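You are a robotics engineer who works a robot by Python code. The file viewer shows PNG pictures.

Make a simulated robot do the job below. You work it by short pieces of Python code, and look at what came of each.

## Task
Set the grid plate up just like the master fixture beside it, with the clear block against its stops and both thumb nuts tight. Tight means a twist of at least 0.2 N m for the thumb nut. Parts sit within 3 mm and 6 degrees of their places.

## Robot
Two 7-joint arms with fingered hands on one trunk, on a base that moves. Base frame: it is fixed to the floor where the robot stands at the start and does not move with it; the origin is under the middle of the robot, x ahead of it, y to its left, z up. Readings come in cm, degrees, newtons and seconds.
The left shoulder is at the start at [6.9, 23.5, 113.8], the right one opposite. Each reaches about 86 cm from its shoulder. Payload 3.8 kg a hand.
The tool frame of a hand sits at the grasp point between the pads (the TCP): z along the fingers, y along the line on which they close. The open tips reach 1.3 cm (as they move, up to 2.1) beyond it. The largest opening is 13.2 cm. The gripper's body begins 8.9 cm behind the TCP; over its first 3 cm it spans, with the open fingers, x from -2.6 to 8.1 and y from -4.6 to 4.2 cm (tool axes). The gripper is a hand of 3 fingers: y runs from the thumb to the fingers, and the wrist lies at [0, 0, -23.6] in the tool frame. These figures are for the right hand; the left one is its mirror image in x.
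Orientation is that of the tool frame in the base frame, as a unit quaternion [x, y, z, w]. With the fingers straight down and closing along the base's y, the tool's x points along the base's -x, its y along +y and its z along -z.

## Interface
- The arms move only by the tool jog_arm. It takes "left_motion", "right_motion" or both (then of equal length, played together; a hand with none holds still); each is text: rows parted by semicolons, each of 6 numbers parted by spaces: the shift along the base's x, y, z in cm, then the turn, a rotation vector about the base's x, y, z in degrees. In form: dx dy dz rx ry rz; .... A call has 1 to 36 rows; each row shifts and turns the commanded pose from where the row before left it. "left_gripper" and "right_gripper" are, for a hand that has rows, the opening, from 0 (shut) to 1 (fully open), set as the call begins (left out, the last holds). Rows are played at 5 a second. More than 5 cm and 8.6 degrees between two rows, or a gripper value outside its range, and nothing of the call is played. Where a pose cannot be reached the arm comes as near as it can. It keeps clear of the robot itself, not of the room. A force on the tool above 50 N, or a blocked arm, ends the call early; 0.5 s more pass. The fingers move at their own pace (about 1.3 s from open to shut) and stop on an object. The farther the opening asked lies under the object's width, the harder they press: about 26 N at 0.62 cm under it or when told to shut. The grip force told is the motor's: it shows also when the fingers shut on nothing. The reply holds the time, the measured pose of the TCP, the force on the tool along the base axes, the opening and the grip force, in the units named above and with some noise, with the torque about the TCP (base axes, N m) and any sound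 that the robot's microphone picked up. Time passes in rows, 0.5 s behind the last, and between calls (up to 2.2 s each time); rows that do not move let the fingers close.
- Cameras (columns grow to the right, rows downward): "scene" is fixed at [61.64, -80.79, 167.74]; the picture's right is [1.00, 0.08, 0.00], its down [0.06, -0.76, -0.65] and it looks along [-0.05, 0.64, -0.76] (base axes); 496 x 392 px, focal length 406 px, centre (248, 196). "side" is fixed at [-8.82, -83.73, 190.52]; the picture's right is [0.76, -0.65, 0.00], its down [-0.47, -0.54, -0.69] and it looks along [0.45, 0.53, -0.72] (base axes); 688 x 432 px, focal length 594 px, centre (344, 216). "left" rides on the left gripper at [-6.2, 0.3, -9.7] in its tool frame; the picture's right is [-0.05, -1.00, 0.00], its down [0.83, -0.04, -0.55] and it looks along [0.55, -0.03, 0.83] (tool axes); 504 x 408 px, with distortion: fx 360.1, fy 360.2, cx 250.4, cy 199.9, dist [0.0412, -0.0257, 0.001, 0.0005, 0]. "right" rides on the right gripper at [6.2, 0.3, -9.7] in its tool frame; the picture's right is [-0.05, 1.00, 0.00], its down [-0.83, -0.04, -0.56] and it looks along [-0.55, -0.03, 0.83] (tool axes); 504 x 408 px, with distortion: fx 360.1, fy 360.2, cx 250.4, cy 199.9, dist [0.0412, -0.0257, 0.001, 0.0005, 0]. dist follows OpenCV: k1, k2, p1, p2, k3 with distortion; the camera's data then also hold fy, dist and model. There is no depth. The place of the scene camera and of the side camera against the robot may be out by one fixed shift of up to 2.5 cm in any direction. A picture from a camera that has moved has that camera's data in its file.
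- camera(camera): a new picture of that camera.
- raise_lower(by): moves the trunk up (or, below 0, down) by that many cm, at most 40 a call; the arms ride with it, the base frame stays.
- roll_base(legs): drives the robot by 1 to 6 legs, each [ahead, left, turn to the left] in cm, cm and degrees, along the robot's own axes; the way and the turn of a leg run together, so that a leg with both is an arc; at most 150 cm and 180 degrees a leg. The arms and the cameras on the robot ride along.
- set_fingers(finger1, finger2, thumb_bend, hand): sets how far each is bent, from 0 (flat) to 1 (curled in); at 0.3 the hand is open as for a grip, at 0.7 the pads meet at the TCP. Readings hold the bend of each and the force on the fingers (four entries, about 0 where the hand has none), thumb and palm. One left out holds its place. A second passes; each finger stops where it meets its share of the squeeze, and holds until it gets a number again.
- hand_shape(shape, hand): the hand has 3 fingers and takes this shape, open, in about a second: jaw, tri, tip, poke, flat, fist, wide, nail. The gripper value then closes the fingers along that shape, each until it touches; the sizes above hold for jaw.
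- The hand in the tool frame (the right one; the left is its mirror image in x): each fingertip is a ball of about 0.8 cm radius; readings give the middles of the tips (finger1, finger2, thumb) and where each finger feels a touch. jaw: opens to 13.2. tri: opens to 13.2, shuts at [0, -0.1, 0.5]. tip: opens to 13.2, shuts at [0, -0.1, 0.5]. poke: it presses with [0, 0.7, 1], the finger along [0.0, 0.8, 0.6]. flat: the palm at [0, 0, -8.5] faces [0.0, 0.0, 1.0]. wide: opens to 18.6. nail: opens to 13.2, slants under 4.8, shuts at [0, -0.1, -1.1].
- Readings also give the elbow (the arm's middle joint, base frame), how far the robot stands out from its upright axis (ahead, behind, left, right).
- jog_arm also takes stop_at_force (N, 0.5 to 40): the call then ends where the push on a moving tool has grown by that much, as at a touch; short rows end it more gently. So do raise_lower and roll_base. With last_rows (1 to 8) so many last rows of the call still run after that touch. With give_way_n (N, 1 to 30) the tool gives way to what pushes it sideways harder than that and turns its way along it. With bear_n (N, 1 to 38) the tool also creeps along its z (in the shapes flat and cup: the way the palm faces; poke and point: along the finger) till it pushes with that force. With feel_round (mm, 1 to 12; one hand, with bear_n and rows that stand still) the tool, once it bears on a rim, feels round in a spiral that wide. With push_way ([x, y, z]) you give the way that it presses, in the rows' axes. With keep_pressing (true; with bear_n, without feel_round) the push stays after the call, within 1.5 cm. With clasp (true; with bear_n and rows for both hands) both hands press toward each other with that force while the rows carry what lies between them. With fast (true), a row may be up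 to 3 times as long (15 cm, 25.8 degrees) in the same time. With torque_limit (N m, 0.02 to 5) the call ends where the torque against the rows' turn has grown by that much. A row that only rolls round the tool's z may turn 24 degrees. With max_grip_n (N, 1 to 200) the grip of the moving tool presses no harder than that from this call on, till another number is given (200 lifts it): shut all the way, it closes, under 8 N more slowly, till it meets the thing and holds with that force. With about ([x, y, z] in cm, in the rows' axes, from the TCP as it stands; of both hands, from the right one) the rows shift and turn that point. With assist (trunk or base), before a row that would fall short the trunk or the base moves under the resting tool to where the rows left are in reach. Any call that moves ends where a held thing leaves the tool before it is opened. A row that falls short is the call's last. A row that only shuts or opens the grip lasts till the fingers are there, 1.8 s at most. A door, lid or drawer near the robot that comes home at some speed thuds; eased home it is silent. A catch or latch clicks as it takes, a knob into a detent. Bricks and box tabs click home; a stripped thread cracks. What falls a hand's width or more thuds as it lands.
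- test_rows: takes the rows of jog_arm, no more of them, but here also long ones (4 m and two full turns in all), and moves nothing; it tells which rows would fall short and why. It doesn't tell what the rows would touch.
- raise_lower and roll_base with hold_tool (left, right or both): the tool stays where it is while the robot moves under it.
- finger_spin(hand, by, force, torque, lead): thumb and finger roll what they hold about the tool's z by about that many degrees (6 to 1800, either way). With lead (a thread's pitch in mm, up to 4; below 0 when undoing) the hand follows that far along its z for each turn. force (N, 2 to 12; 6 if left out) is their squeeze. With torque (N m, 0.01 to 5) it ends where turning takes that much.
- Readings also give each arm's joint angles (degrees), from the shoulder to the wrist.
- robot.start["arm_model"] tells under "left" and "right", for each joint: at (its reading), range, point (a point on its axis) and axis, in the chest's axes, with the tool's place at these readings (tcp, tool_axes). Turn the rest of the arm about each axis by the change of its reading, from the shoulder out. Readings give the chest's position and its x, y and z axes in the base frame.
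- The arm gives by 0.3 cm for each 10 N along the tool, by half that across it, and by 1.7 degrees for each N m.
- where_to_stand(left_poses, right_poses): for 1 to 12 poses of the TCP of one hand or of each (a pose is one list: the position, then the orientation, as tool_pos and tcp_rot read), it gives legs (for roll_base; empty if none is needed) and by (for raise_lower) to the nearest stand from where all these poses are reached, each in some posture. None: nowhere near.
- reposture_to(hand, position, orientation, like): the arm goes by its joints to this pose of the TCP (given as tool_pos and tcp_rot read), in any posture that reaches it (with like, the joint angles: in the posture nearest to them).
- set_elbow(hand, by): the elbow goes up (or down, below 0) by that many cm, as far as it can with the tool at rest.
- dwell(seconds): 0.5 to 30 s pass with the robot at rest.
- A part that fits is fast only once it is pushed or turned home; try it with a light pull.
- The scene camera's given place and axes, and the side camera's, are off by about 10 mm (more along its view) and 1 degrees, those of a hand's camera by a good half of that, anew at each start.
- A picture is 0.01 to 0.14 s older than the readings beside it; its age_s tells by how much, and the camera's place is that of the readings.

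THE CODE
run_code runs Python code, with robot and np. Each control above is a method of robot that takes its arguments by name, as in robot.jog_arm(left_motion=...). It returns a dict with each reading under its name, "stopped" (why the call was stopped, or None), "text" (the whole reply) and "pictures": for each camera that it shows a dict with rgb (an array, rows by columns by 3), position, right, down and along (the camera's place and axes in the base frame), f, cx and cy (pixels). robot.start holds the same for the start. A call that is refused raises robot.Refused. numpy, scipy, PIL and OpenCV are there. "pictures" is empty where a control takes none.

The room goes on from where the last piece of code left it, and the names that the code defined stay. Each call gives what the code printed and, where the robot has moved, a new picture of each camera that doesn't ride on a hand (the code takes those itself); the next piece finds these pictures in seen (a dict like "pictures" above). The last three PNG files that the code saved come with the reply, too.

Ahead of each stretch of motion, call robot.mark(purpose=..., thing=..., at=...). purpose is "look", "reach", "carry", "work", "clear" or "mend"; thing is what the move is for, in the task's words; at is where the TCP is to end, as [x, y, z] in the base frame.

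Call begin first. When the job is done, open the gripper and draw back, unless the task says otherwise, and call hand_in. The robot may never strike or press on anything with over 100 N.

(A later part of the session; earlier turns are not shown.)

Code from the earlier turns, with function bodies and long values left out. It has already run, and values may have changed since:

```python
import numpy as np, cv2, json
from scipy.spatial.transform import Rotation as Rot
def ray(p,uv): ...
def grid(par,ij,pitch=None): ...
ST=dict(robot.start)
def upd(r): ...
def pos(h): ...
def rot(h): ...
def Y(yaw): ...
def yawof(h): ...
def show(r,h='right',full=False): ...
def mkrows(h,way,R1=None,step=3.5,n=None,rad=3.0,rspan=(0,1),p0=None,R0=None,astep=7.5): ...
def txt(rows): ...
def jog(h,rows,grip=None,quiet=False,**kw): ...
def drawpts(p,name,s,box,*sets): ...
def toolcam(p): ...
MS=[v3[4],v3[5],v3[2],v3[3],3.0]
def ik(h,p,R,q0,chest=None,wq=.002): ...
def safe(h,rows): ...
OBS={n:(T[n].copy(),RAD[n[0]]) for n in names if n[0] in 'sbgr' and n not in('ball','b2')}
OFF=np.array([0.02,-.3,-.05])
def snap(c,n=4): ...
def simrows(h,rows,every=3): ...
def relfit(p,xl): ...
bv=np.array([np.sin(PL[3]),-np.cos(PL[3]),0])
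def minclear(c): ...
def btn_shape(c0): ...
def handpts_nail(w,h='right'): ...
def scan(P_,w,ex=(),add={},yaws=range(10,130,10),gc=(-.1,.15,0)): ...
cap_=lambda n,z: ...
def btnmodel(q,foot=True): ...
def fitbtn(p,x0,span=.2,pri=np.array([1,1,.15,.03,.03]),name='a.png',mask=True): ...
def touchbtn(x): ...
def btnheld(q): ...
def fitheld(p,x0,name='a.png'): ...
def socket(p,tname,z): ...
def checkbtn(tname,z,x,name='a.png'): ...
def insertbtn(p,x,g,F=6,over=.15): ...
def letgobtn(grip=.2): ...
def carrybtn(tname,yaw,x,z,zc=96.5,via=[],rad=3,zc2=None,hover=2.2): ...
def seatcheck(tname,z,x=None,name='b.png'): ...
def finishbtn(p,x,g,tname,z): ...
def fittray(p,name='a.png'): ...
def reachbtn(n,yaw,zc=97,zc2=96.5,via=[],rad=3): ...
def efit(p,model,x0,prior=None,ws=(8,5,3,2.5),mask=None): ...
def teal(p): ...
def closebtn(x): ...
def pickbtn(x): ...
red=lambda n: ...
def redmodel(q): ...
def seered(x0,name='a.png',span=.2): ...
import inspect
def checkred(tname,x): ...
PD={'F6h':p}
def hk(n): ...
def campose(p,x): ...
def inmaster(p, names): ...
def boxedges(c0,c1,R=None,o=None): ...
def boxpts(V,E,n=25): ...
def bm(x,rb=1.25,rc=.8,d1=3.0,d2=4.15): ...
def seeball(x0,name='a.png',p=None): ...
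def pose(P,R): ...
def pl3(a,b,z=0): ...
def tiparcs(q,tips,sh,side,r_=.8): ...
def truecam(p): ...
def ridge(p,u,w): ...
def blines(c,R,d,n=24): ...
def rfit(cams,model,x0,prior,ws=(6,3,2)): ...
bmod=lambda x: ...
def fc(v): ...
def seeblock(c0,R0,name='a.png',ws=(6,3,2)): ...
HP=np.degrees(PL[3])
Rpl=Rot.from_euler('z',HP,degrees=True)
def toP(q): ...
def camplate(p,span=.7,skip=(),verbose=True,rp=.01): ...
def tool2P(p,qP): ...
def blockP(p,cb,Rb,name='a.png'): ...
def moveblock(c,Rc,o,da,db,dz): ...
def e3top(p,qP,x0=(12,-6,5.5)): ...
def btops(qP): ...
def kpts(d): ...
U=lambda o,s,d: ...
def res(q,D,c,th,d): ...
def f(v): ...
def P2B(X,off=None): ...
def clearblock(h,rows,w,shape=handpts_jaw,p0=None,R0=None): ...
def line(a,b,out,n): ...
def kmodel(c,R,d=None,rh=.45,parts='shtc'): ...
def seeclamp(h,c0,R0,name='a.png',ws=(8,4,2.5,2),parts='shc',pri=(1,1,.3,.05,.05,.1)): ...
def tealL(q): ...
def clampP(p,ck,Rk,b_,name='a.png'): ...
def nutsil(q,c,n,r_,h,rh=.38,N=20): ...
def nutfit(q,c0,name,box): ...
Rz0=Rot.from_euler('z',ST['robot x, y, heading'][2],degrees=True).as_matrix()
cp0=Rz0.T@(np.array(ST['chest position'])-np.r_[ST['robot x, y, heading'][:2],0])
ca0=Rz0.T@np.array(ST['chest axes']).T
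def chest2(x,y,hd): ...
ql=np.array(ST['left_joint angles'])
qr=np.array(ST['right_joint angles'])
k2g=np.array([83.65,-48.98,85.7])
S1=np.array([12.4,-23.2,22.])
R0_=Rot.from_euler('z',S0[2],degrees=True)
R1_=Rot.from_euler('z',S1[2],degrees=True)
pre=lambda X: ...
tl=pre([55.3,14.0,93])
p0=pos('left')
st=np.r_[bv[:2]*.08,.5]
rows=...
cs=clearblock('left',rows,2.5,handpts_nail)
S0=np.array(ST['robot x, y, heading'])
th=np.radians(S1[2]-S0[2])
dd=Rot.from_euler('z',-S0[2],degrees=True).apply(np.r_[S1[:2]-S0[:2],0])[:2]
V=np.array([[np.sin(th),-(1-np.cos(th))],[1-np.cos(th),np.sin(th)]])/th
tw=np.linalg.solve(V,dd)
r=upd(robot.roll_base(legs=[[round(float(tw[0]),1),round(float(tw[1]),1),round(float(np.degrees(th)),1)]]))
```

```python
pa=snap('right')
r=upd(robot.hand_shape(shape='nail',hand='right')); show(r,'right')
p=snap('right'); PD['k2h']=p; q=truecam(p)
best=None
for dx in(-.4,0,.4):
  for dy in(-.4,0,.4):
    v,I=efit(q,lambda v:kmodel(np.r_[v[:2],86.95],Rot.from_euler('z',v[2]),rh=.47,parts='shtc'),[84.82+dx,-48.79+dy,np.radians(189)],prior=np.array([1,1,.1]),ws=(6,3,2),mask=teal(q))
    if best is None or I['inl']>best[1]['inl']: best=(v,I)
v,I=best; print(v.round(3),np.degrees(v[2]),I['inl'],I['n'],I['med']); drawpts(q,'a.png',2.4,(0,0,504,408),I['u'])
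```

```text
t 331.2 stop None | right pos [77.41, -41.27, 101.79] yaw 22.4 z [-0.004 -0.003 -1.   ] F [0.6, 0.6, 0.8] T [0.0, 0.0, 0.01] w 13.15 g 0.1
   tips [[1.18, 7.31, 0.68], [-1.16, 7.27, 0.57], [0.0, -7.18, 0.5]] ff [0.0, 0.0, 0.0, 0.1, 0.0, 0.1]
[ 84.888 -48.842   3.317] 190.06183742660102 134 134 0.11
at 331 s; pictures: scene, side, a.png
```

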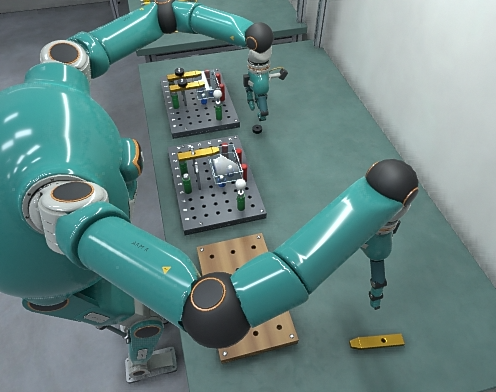

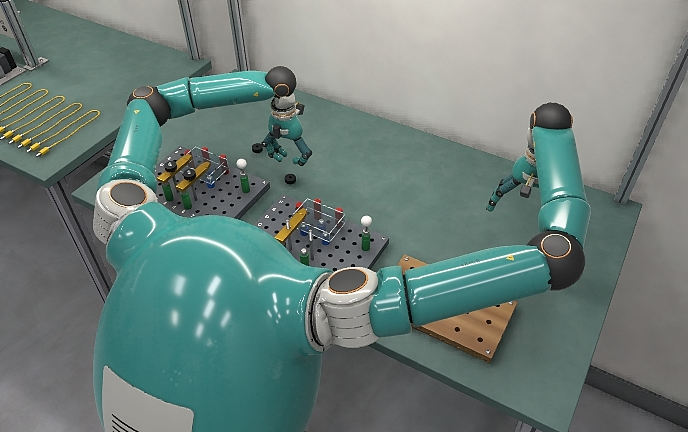

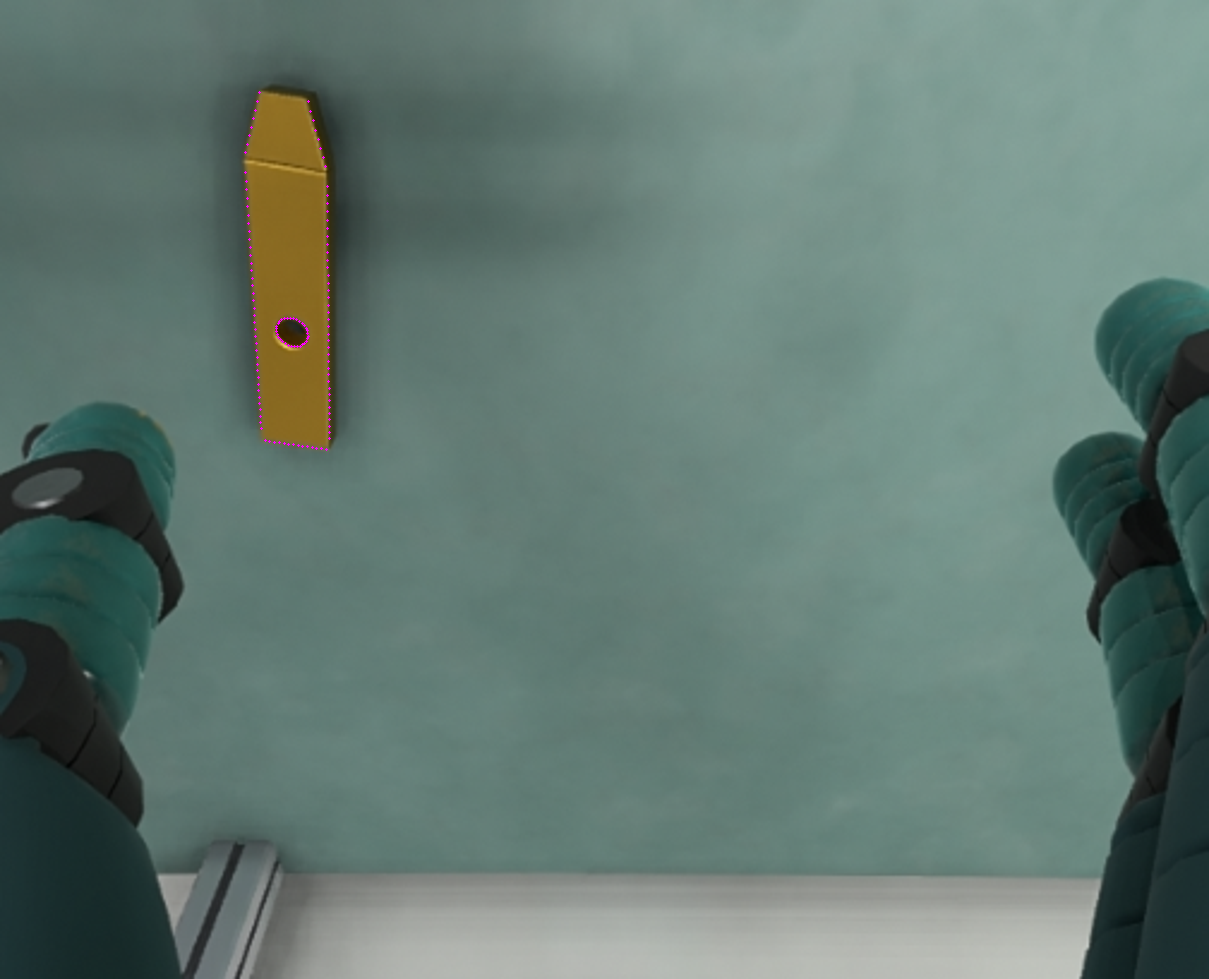

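```python
qk=toolcam(PD['k1o'])
for nme,u,xx_ in(('knuckle c',(950,465),-.95),('knuckle out',(1034,478),-.9),('knuckle low',(950,427),-.9),('f knuckle c',(163,343),-2.1),('f out',(80,355),-2.05)):
    rr=ray(qk,np.array(u)/2.4-.5)[0]; print(nme,(qk['position']+rr*(xx_-qk['position'][0])/rr[0]).round(2))
hk2=np.degrees(v[2]); R1=Y(hk2-180); k2c=np.r_[v[:2],86.95]
g_=k2c+R1.apply([1.15,.15,0]); g_[2]=85.6
robot.mark(purpose='reach',thing='clamp',at=g_.round(2).tolist())
rows=mkrows('right',[g_+[0,0,7],g_+[0,0,2.6]],R1,rad=3,rspan=(0,.8),step=2.6)
r=jog('right',safe('right',rows),grip=.255)
Ri=rot('right').inv()
p,ck,Rk=seeclamp('right',Ri.apply(k2c-pos('right')),Ri*Rot.from_euler('z',hk2,degrees=True),parts='shtc')
```

```text
knuckle c [-0.95 -4.33 -1.65]
knuckle out [-0.9  -5.24 -1.77]
knuckle low [-0.9  -4.67 -0.69]
f knuckle c [-2.1   4.   -1.88]
f out [-2.05  4.7  -2.13]
t 333.5 stop None | right pos [83.68, -48.79, 88.25] yaw 10.3 z [-0.004  0.002 -1.   ] F [0.0, 0.7, -0.1] T [-0.02, 0.02, -0.02] w 3.48 g 0.1
   tips [[1.22, 2.35, -1.12], [-1.18, 2.45, -1.12], [-0.02, -2.88, -1.26]] ff [0.1, 0.0, 0.0, 0.0, 0.1, 0.0]
    ["right joints allow a turn about the tool's z of: [60.0, -270.0]"]
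clamp in tool [-1.212 -0.274  1.195] [0.51 0.44 0.23] 123 130 0.16 | base [ 84.92 -48.84  87.05] [  -0.92   -0.65 -169.9 ]
at 333 s; pictures: scene, side, a.png
```

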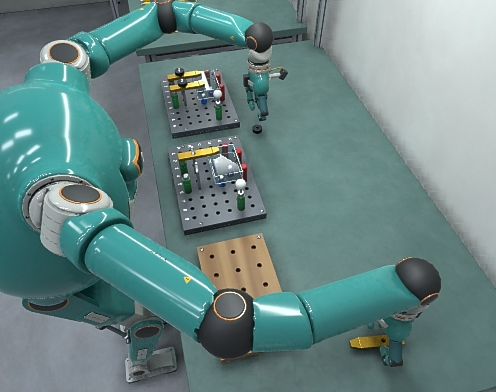

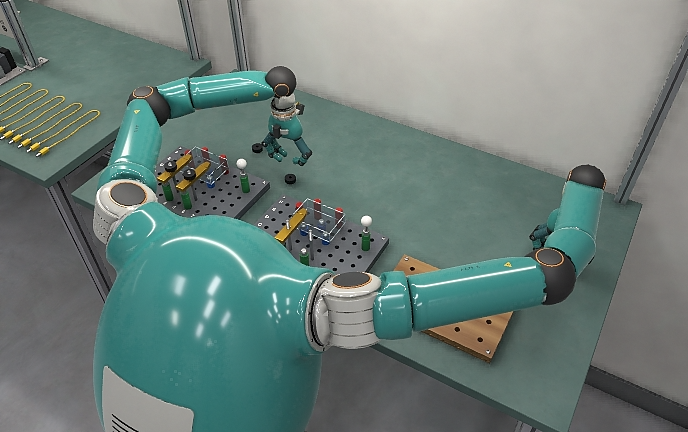

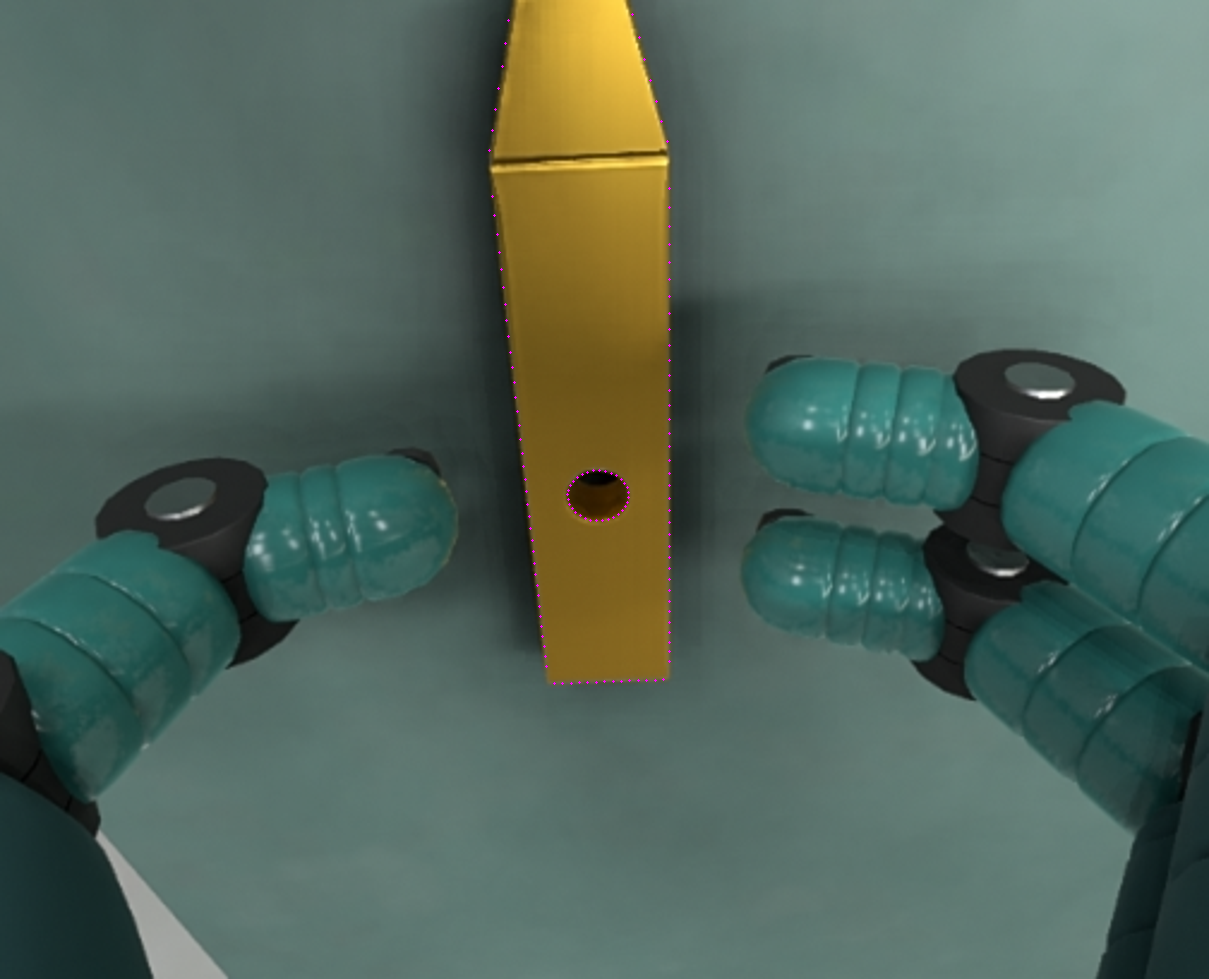

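```python
rows=[[0,0,-.5,0,0,0]]*3+[[0,0,-.3,0,0,0]]*2+[[0,0,-.18,0,0,0]]*3
r=jog('right',rows,stop_at_force=3)
r=jog('right',[[0,0,-.04,0,0,0]]+[[0]*6]*6,grip=0,max_grip_n=16,bear_n=3)
p,ck,Rk=seeclamp('right',[-1.2,-.25,-1.35],Rk,parts='shtc')
```

```text
t 335.4 stop None | right pos [83.62, -48.82, 85.67] yaw 10.3 z [-0.004  0.002 -1.   ] F [0.4, -0.2, 2.2] T [0.06, 0.02, 0.0] w 3.46 g 0.1
   tips [[1.22, 2.35, -1.12], [-1.18, 2.45, -1.12], [-0.06, -2.64, -1.26]] ff [1.7, 0.7, 0.1, 0.0, 0.2, 0.0]
    ['right_touch: [[1.15, 2.06, -0.33], [-1.16, 1.98, -0.26], -]', "right joints allow a turn about the tool's z of: [60.0, -270.0]"]
t 337.0 stop None | right pos [83.75, -48.88, 85.5] yaw 10.3 z [-0.004  0.002 -1.   ] F [0.1, -0.4, 2.7] T [0.03, 0.02, -0.04] w 1.69 g 16.0
   tips [[1.22, 1.57, -1.19], [-1.21, 1.46, -1.24], [0.0, -1.94, -1.37]] ff [7.7, 7.6, 0.1, 0.1, 14.9, 0.1]
    ['left_mean force: [0.09, 0.11, 0.14]', 'right_mean force: [0.06, 0.25, 2.43]', 'right_touch: [[1.28, 1.03, -1.03], [-1.17, 1.0, -1.12], [0.04, -1.26, -1.28]]', "right joints allow a turn about the tool's z of: [60.0, -270.0]"]
clamp in tool [-1.263 -0.21  -1.419] [0.6  0.45 0.09] 111 115 0.22 | base [ 85.04 -48.86  86.91] [  -0.93   -0.78 -169.76]
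at 337 s; pictures: scene, side, a.png
```

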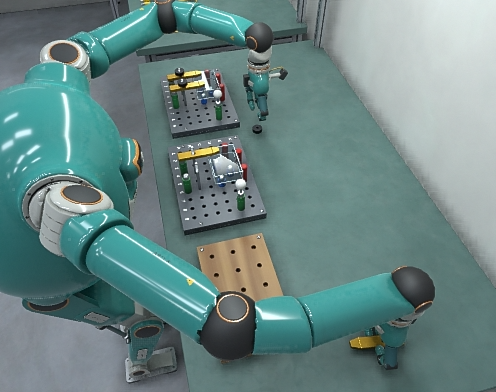

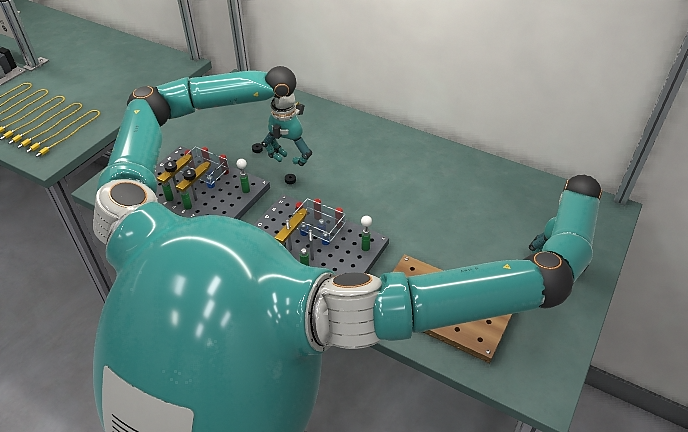

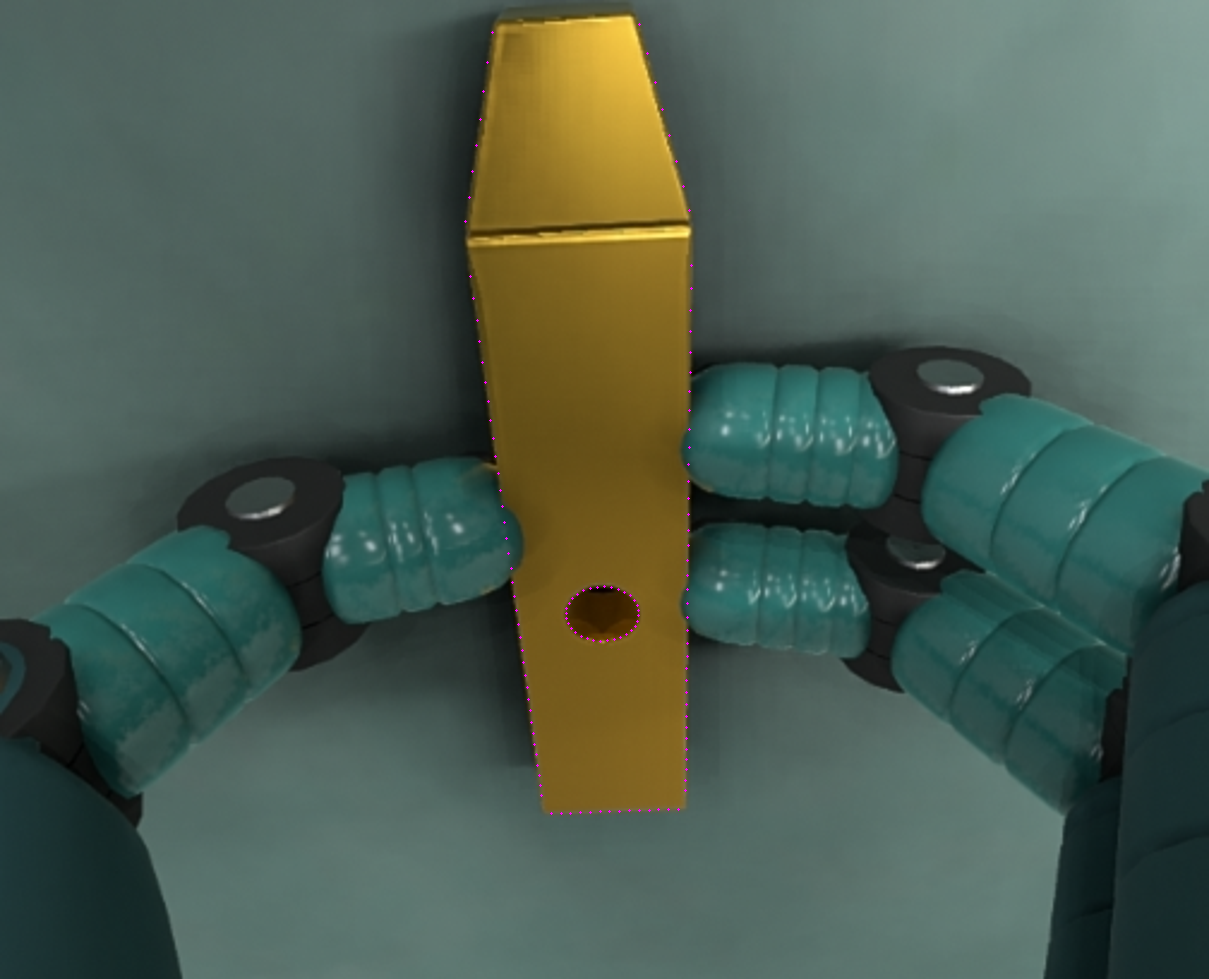

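```python
ck=np.array([-1.24,-.21,-1.3]); R1=Y(HP+180); tg=P2B([3,-15,11.4],OFF+[.05,0,.1])-R1.apply(ck); p0=pos('right')
robot.mark(purpose='carry',thing='clamp',at=(tg-[0,0,4.1]).round(2).tolist())
n=31; rows=mkrows('right',[p0+[-1,.5,8],[68,-33,100.5],[53,-19,101],tg+[0,0,2.4],tg],None,n=n,rad=3.5,p0=p0+[0,0,1.2])
wq=np.r_[0,.3,.6,.9,np.ones(n-9),.9,.6,.3,0,0]; dy=HP+180-yawof('right'); rows[:,5]=wq/wq.sum()*dy
tilt=(R1*(Rot.from_euler('z',dy,degrees=True)*rot('right')).inv()).as_rotvec(degrees=True); rows[-3,3:5]=tilt[:2]
rows=np.vstack([[[0,0,.4,0,0,0],[0,0,.8,0,0,0]],rows]); print(dy,rows[:,5].max(),np.linalg.norm(rows[:,:3],axis=1).max())
print(clearblock('right',rows,1.7,handpts_nail)); print((np.cumsum(rows[:,:3],0)+p0)[-12:].round(1).tolist())
t=robot.test_rows(right_motion=txt(rows))['text']; print(t); simrows('right',rows,4)
```

```text
189.08738241568253 7.386225875612599 2.158800436616109
36.2E9 36.2E9 36.1E9 35.8E9 35.3E9 34.2E9 32.5E9 30.5E9 28.6E9 26.5E9 24.5E9 22.6E9 20.9E9 19.4E9 18.0E9 16.6E9 15.1E9 13.5E9 12.0E9 10.2E9 8.5E9 6.9E9 5.2E9 3.6E9 2.8E9 2.8E9 2.9E9 3.1E9 4.0E9 4.3B6 3.2B6 2.1B6 1.5B6
[[58.9, -24.5, 100.8], [57.3, -23.1, 100.9], [55.8, -21.6, 100.9], [54.2, -20.1, 100.9], [52.5, -18.8, 100.9], [50.8, -17.5, 100.9], [49.0, -16.2, 100.8], [47.2, -15.0, 100.7], [45.4, -13.8, 100.6], [43.8, -12.6, 99.9], [43.1, -12.2, 98.8], [43.1, -12.2, 98.1]]
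every row is in reach
right fingertips at the last pose, as now bent (base frame): [[44.6, -13.2, 99.2], [42.4, -14.0, 99.2], [42.4, -10.4, 99.3]]
   [ 83.  77. -68.  60. -84.  82. 104.] [[56.0, -59.0, 113.0], [84.0, -49.0, 110.0]] 0.0
   [ 87.  80. -67.  64. -84.  88. 100.] [[55.0, -59.0, 116.0], [83.0, -49.0, 115.0]] 0.0
   [ 90.  85. -65.  81. -82.  92.  85.] [[54.0, -61.0, 118.0], [78.0, -44.0, 119.0]] 0.0
   [ 93.  85. -62.  96. -81.  95.  71.] [[54.0, -61.0, 119.0], [73.0, -38.0, 122.0]] 0.0
   [ 97.  82. -60. 107. -78.  98.  57.] [[55.0, -59.0, 119.0], [67.0, -32.0, 124.0]] 0.0
   [100.  74. -58. 116. -77.  99.  45.] [[57.0, -55.0, 119.0], [60.0, -26.0, 124.0]] 0.0
   [103.  63. -58. 120. -76. 101.  32.] [[59.0, -49.0, 119.0], [54.0, -20.0, 125.0]] 0.0
   [107.  49. -58. 123. -76. 101.  19.] [[60.0, -41.0, 118.0], [47.0, -15.0, 124.0]] 0.0
   [108.  41. -61. 123. -79.  99.  20.] [[60.0, -37.0, 117.0], [43.0, -12.0, 122.0]] 0.0
   [107.  41. -61. 124. -80.  99.  20.] [[60.0, -37.0, 117.0], [43.0, -12.0, 122.0]] 0.0
at 337 s; pictures: scene, side
```

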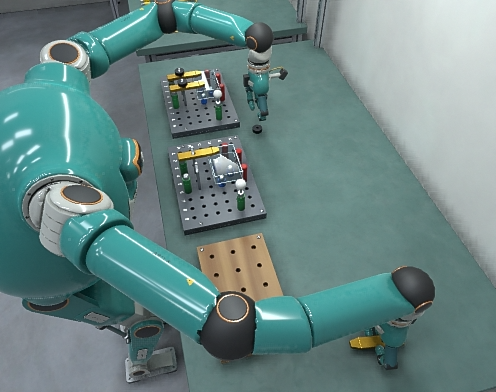

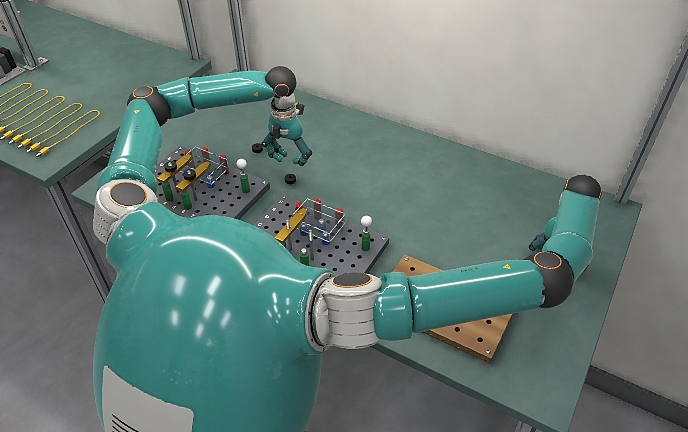

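```python
r=jog('right',rows)
p,ck,Rk=seeclamp('right',ck,Rk,parts='shtc',pri=(1,1,.1,.02,.02,.1))
qP,c,Rc,o=clampP(p,ck,Rk,15)
```

```text
t 344.1 stop None | right pos [42.79, -12.26, 97.86] yaw -160.9 z [-0.006  0.009 -1.   ] F [0.7, -0.2, -2.4] T [0.02, 0.04, 0.01] w 1.54 g 16.5
   tips [[1.18, 1.5, -1.03], [-1.18, 1.46, -1.06], [0.01, -1.98, -1.13]] ff [6.8, 6.9, 0.1, 0.1, 13.5, 0.1]
    ['right_touch: [[1.1, 0.87, -1.18], [-1.12, 0.86, -1.07], [0.06, -1.34, -1.19]]', "right joints allow a turn about the tool's z of: [150.0, -190.0]"]
clamp in tool [-1.383 -0.27  -1.153] [2.27 0.5  0.15] 85 104 0.39 | base [ 41.4  -12.47  99.02] [ 2.9   0.12 18.95]
plate [-0. -0.  0.] [0. 0. 0.] 7 27 63 0.84
hole top-stud (a,Y,z) [-0.371  0.041 11.14 ] bottom [-0.365  0.091 10.142] rot [ 2.87 -0.37 -0.46]
at 344 s; pictures: scene, side, a.png
```

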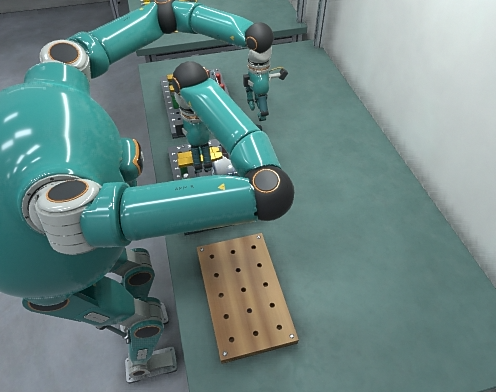

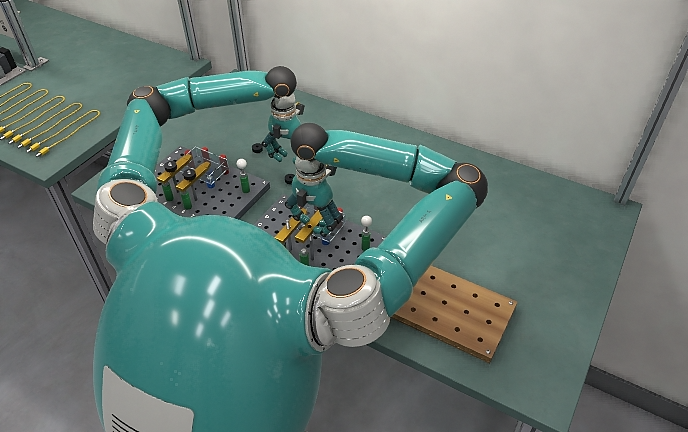

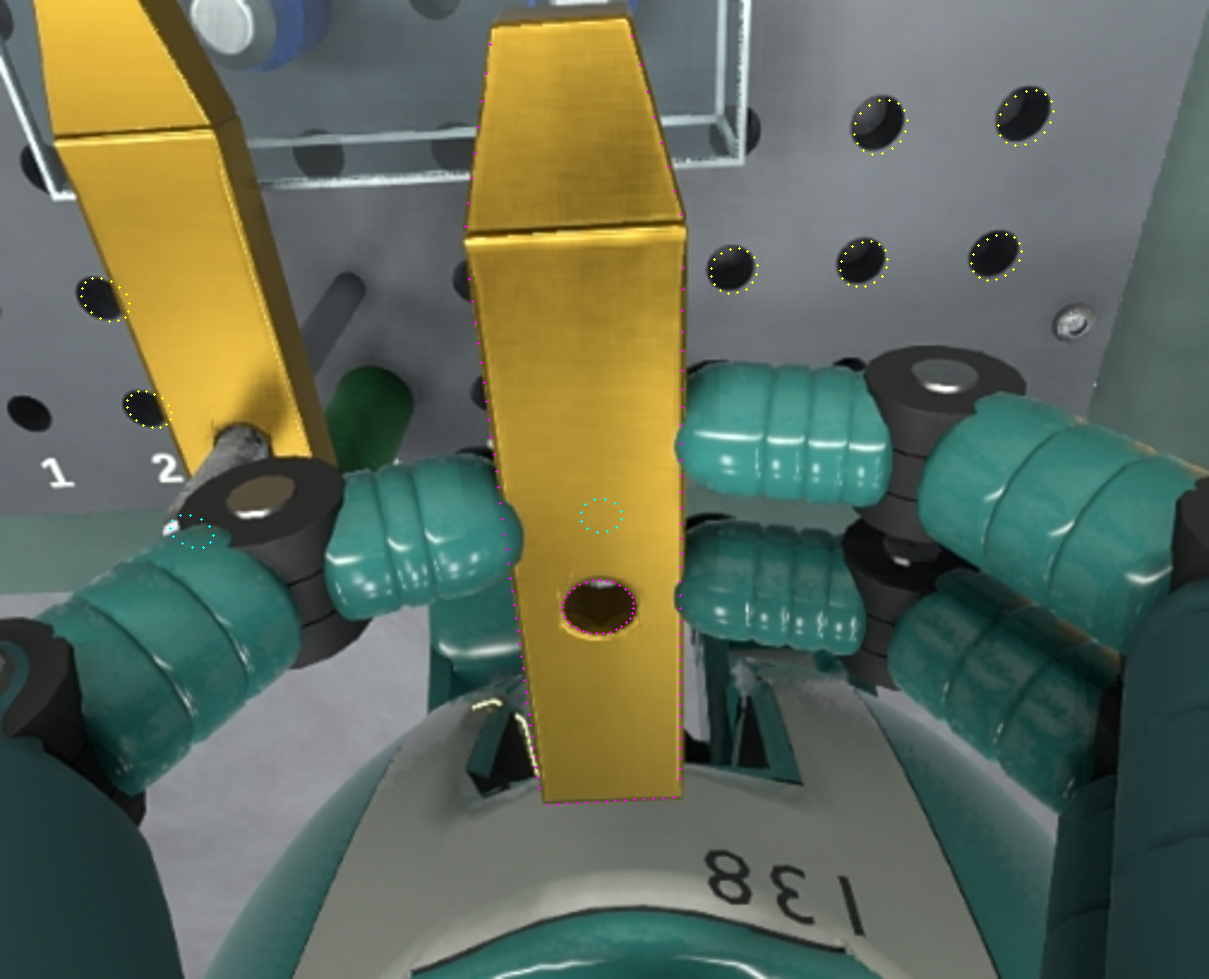

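```python
src=inspect.getsource(camplate).replace('x=np.array([best[1],best[2],0,0,0,0.])','x=np.array([best[1],best[2],0.03,0,0,0.])').replace('>.04]','>thr]').replace('rp=.01','rp=.01,thr=.04'); exec(src)
PD['k2p']=p
qP=camplate(p,skip=('B2','A2')); R,o=tool2P(p,qP)
qP,c,Rc,o=clampP(p,ck,Rk,15)
print('alt',(o+R.apply([-1.3,-.27,-1.27])-[3,-15,0]).round(3))
```

```text
plate [0.1  0.08 0.02] [ 0.04 -0.19  0.08] 5 80 80 0.08
plate [0.09 0.08 0.04] [ 0.13 -0.3   0.12] 7 110 112 0.08
hole top-stud (a,Y,z) [-0.397 -0.014 11.106] bottom [-0.396  0.034 10.107] rot [ 2.73 -0.07 -0.59]
alt [-0.316 -0.019 11.22 ]
at 344 s; pictures: a.png
```

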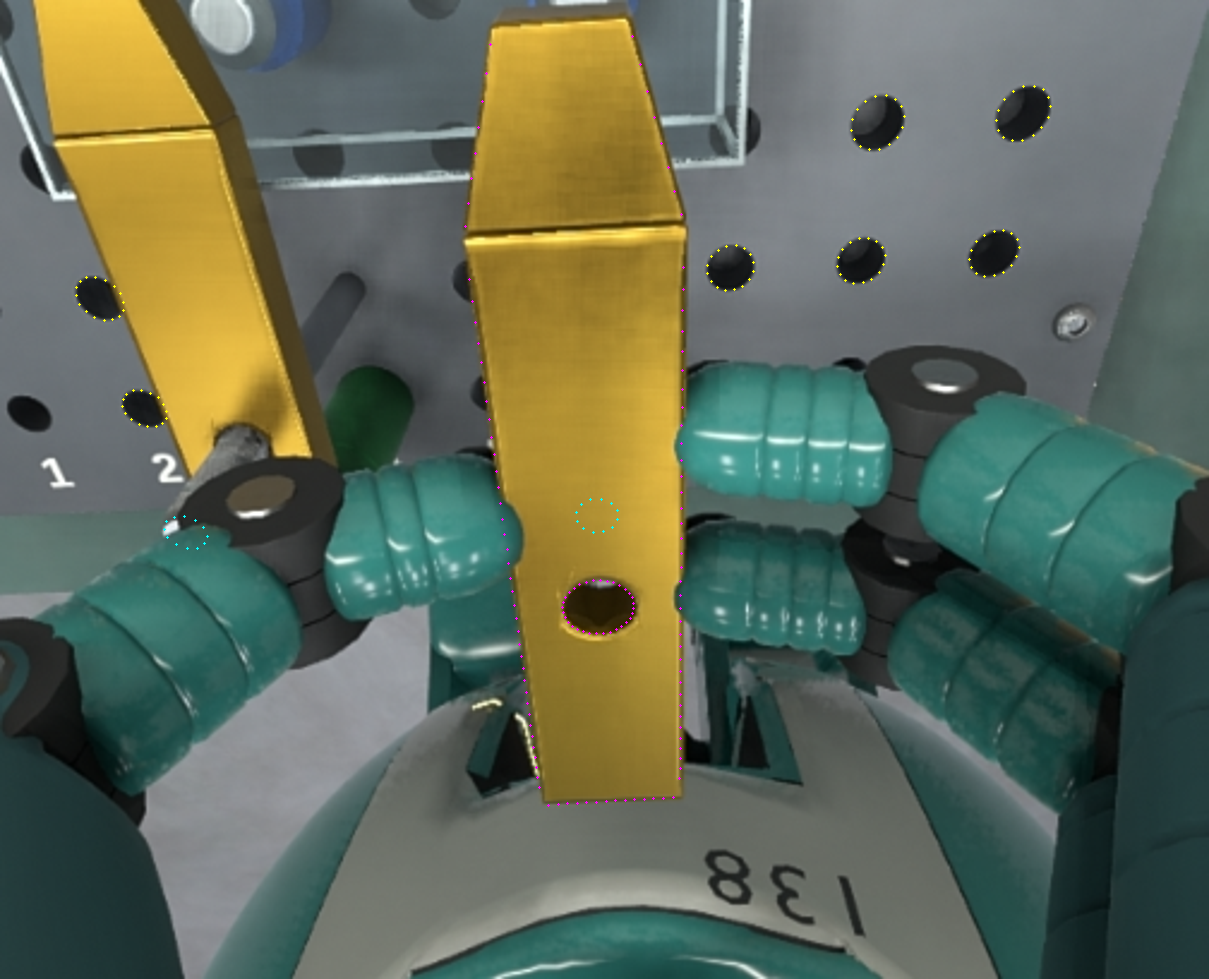

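```python
d=Rpl.apply([.37,-.01,0])
rows=[[d[0]*.7,d[1]*.7,-.05,0,0,.3],[d[0]*.3,d[1]*.3,-.1,0,0,.2]]+[[0,0,-.25,0,0,0]]*4+[[0,0,-.45,0,0,0]]*4+[[0,0,-.3,0,0,0]]
r=jog('right',rows,stop_at_force=3)
p,ck,Rk=seeclamp('right',ck,Rk,pri=(1,1,.05,.01,.01,.1),parts='sht'); qP,c,Rc,o=clampP(p,ck,Rk,15)
```

```text
t 345.9 stop stopped in row 7 (right hand): the force on the tool changed by as much as was asked; the commanded pose now lies on the row's line, as far along as the tool got | right pos [43.34, -12.09, 97.21] yaw -160.4 z [-0.007  0.007 -1.   ] F [-0.1, 0.3, -1.1] T [-0.02, -0.01, 0.0] w 1.54 g 15.1
   tips [[1.18, 1.5, -1.03], [-1.2, 1.41, -1.05], [0.01, -1.98, -1.13]] ff [6.6, 7.4, 0.0, 0.0, 14.1, 0.1]
    ['right_touch: [[1.27, 0.87, -1.08], [-1.15, 0.88, -1.1], [0.02, -1.29, -1.21]]', "right joints allow a turn about the tool's z of: [150.0, -190.0]", "stopped in row 7 (right hand): the force on the tool changed by as much as was asked; the commanded pose now lies on the row's line, as far along as the tool got"]
clamp in tool [-1.347 -0.281 -1.203] [ 2.34 -2.16  0.37] 65 76 0.34 | base [ 41.99 -12.29  98.42] [ 2.41  2.89 19.21]
plate [0.15 0.04 0.06] [ 0.04 -0.25  0.13] 8 114 117 0.07
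hole top-stud (a,Y,z) [ 0.136 -0.016 10.482] bottom [0.09  0.033 9.484] rot [ 2.81  2.68 -0.33]
at 346 s; pictures: scene, side, a.png
```

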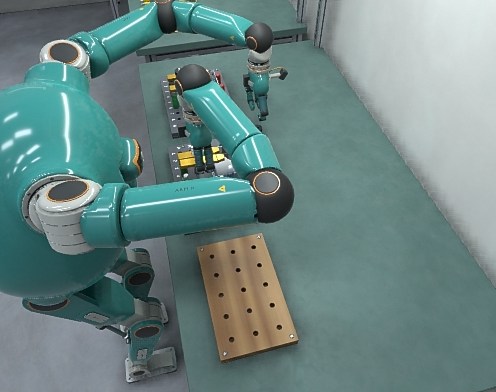

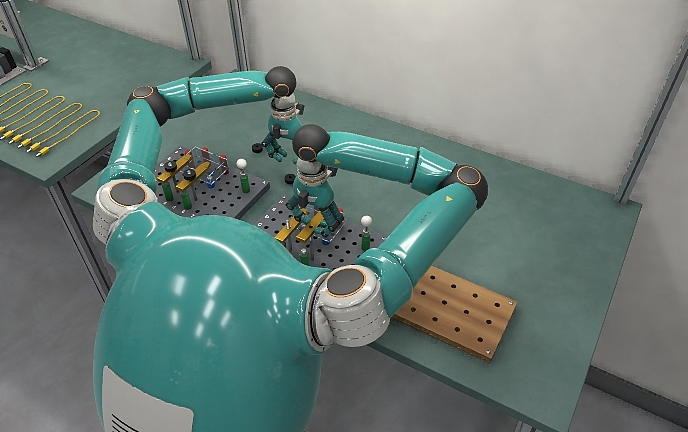

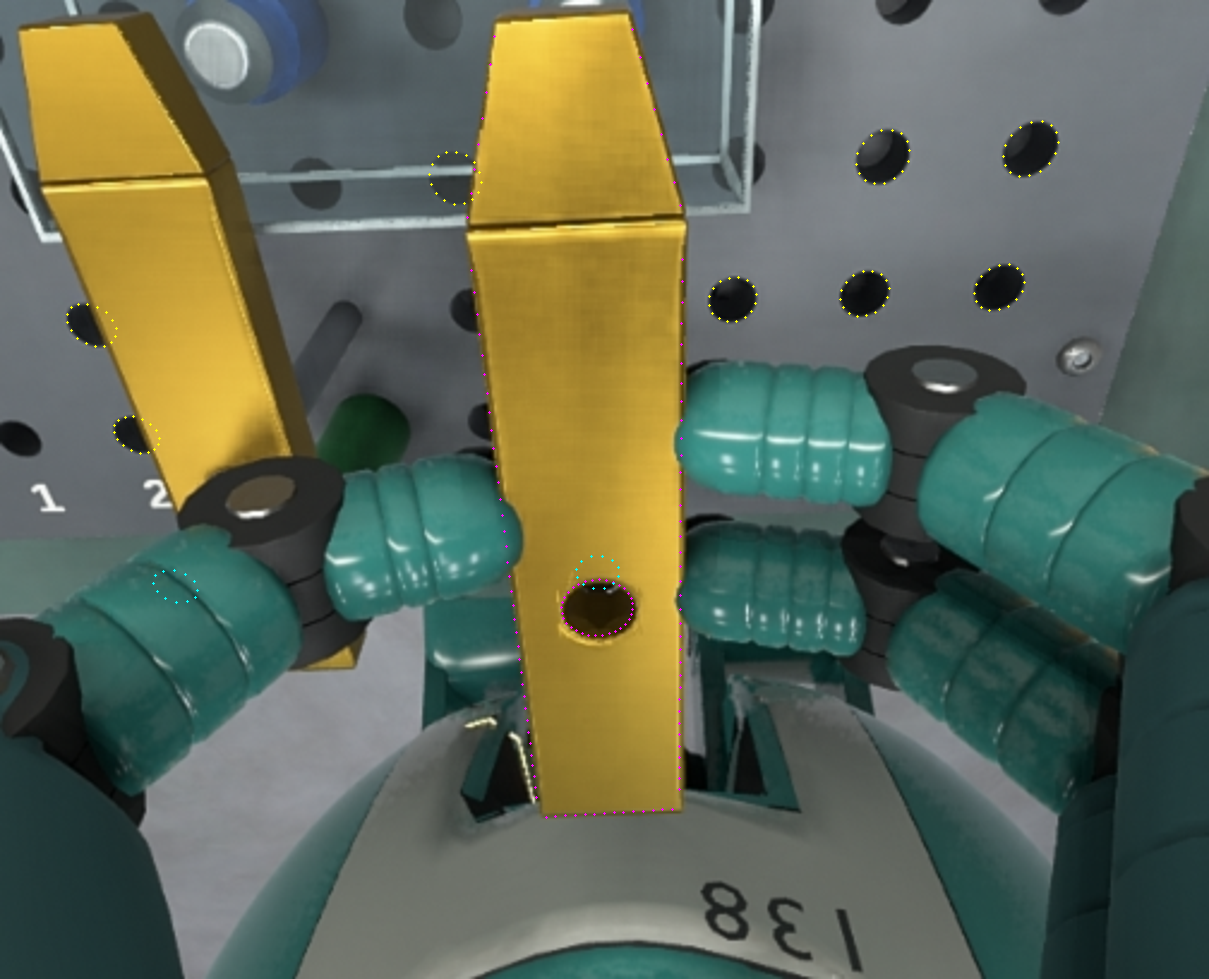

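```python
a=Rpl.apply([-1.0,-1.8,0]); hp=rot('right').apply(ck+[0,0,1.0])
d=Rpl.apply([-.12,-.02,0])-(Rot.from_rotvec(a,degrees=True).apply(hp)-hp); print(d)
rows=[[d[0]*.5,d[1]*.5,d[2]+.12,*(a*.6)],[d[0]*.5,d[1]*.5,0,*(a*.4)]]+[[0,0,-.2,0,0,0]]*4+[[0,0,-.45,0,0,0]]*4
r=jog('right',rows,stop_at_force=3)
p,ck,Rk=seeclamp('right',ck,Rk,pri=(1,1,.05,.01,.02,.1),parts='sht'); qP,c,Rc,o=clampP(p,ck,Rk,15)
```

```text
[-0.0998851  -0.05987801  0.04723853]
t 348.3 stop None | right pos [43.18, -12.1, 94.85] yaw -160.4 z [ 0.029 -0.001 -1.   ] F [-2.6, -0.4, -1.7] T [0.0, -0.01, -0.02] w 1.54 g 16.1
   tips [[1.18, 1.5, -1.03], [-1.2, 1.41, -1.05], [0.01, -1.98, -1.13]] ff [6.6, 7.1, 0.0, 0.0, 14.2, 0.0]
    ['right_touch: [[1.15, 0.9, -1.14], [-1.12, 0.85, -1.12], [0.04, -1.33, -1.16]]', "right joints allow a turn about the tool's z of: [150.0, -190.0]"]
clamp in tool [-1.353 -0.275 -1.064] [ 1.48 -4.15  0.35] 65 78 0.27 | base [ 41.78 -12.29  95.87] [ 0.41  2.75 19.23]
plate [0.08 0.17 0.12] [ 0.2 -0.3  0.1] 8 113 114 0.08
hole top-stud (a,Y,z) [ 0.011 -0.058  7.876] bottom [-0.04  -0.046  6.878] rot [ 0.67  2.92 -0.29]
at 348 s; pictures: scene, side, a.png
```

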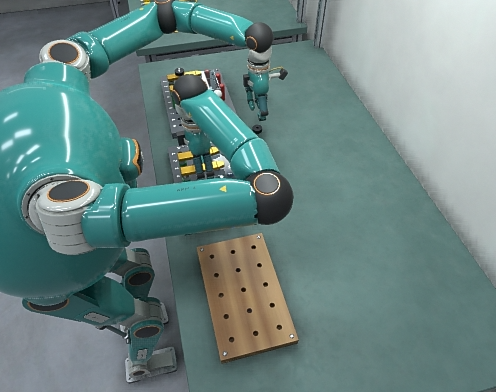

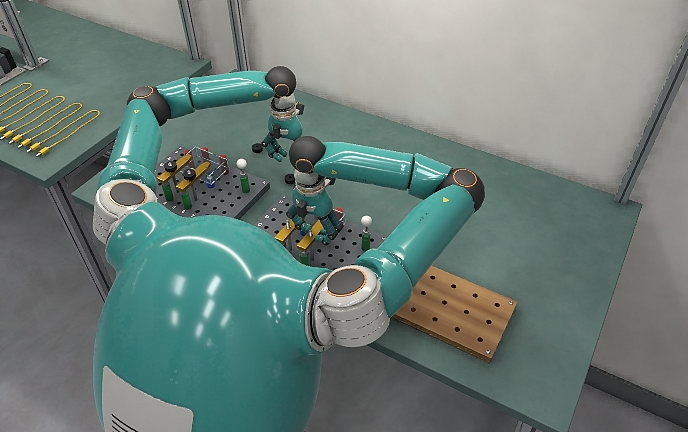

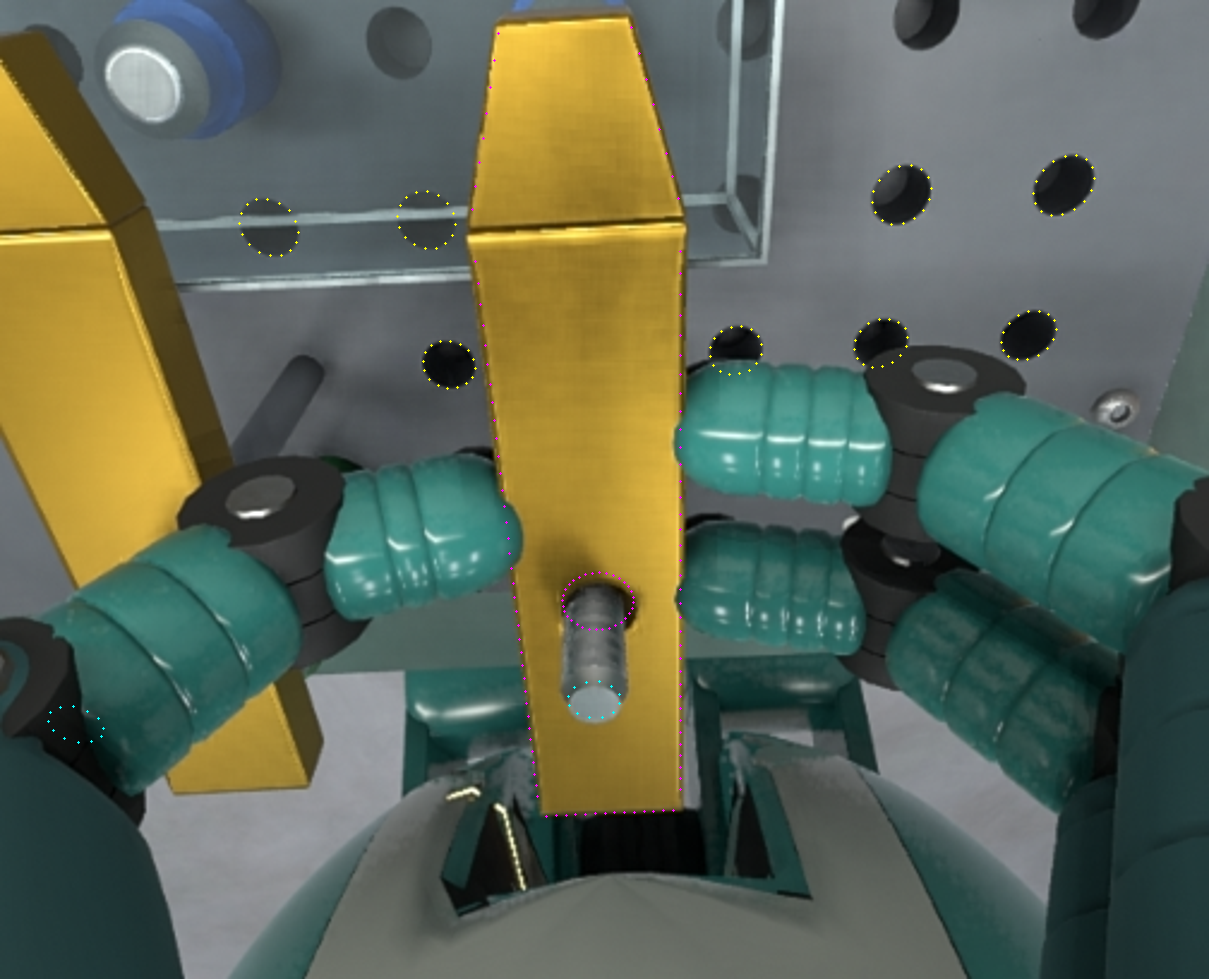

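```python
d=Rpl.apply([-.08,.02,0]); a=Rpl.apply([0,-.7,0])
rows=[[d[0],d[1],-.15,*a],[0,0,-.2,0,0,0]]+[[0,0,-.13,0,0,0]]*5
r=jog('right',rows,stop_at_force=3.5)
p,ck,Rk=seeclamp('right',ck,Rk,pri=(1,1,.05,.01,.02,.1),parts='sht'); qP,c,Rc,o=clampP(p,ck,Rk,15)
```

```text
t 350.2 stop stopped in row 7 (right hand): the force on the tool changed by as much as was asked; the commanded pose now lies on the row's line, as far along as the tool got | right pos [43.32, -12.2, 94.15] yaw -160.4 z [ 0.038  0.001 -0.999] F [0.0, 0.1, -0.8] T [-0.03, 0.06, 0.01] w 1.55 g 16.2
   tips [[1.18, 1.5, -1.03], [-1.2, 1.41, -1.05], [0.01, -1.98, -1.13]] ff [6.7, 7.6, 0.0, 0.2, 14.3, 0.0]
    ['right_touch: [[1.14, 0.92, -1.05], [-1.09, 0.9, -1.08], [-0.01, -1.32, -1.19]]', "right joints allow a turn about the tool's z of: [150.0, -190.0]", "stopped in row 7 (right hand): the force on the tool changed by as much as was asked; the commanded pose now lies on the row's line, as far along as the tool got"]
clamp in tool [-1.283 -0.246 -1.072] [ 0.91 -5.33 -0.09] 75 82 0.2 | base [ 41.99 -12.4   95.17] [-0.36  3.25 19.65]
plate [0.27 0.   0.12] [ 0.26 -0.33  0.11] 4 64 64 0.09
hole top-stud (a,Y,z) [-0.016 -0.054  7.156] bottom [-0.078 -0.055  6.158] rot [-0.06  3.58  0.13]
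at 350 s; pictures: scene, side, a.png
```

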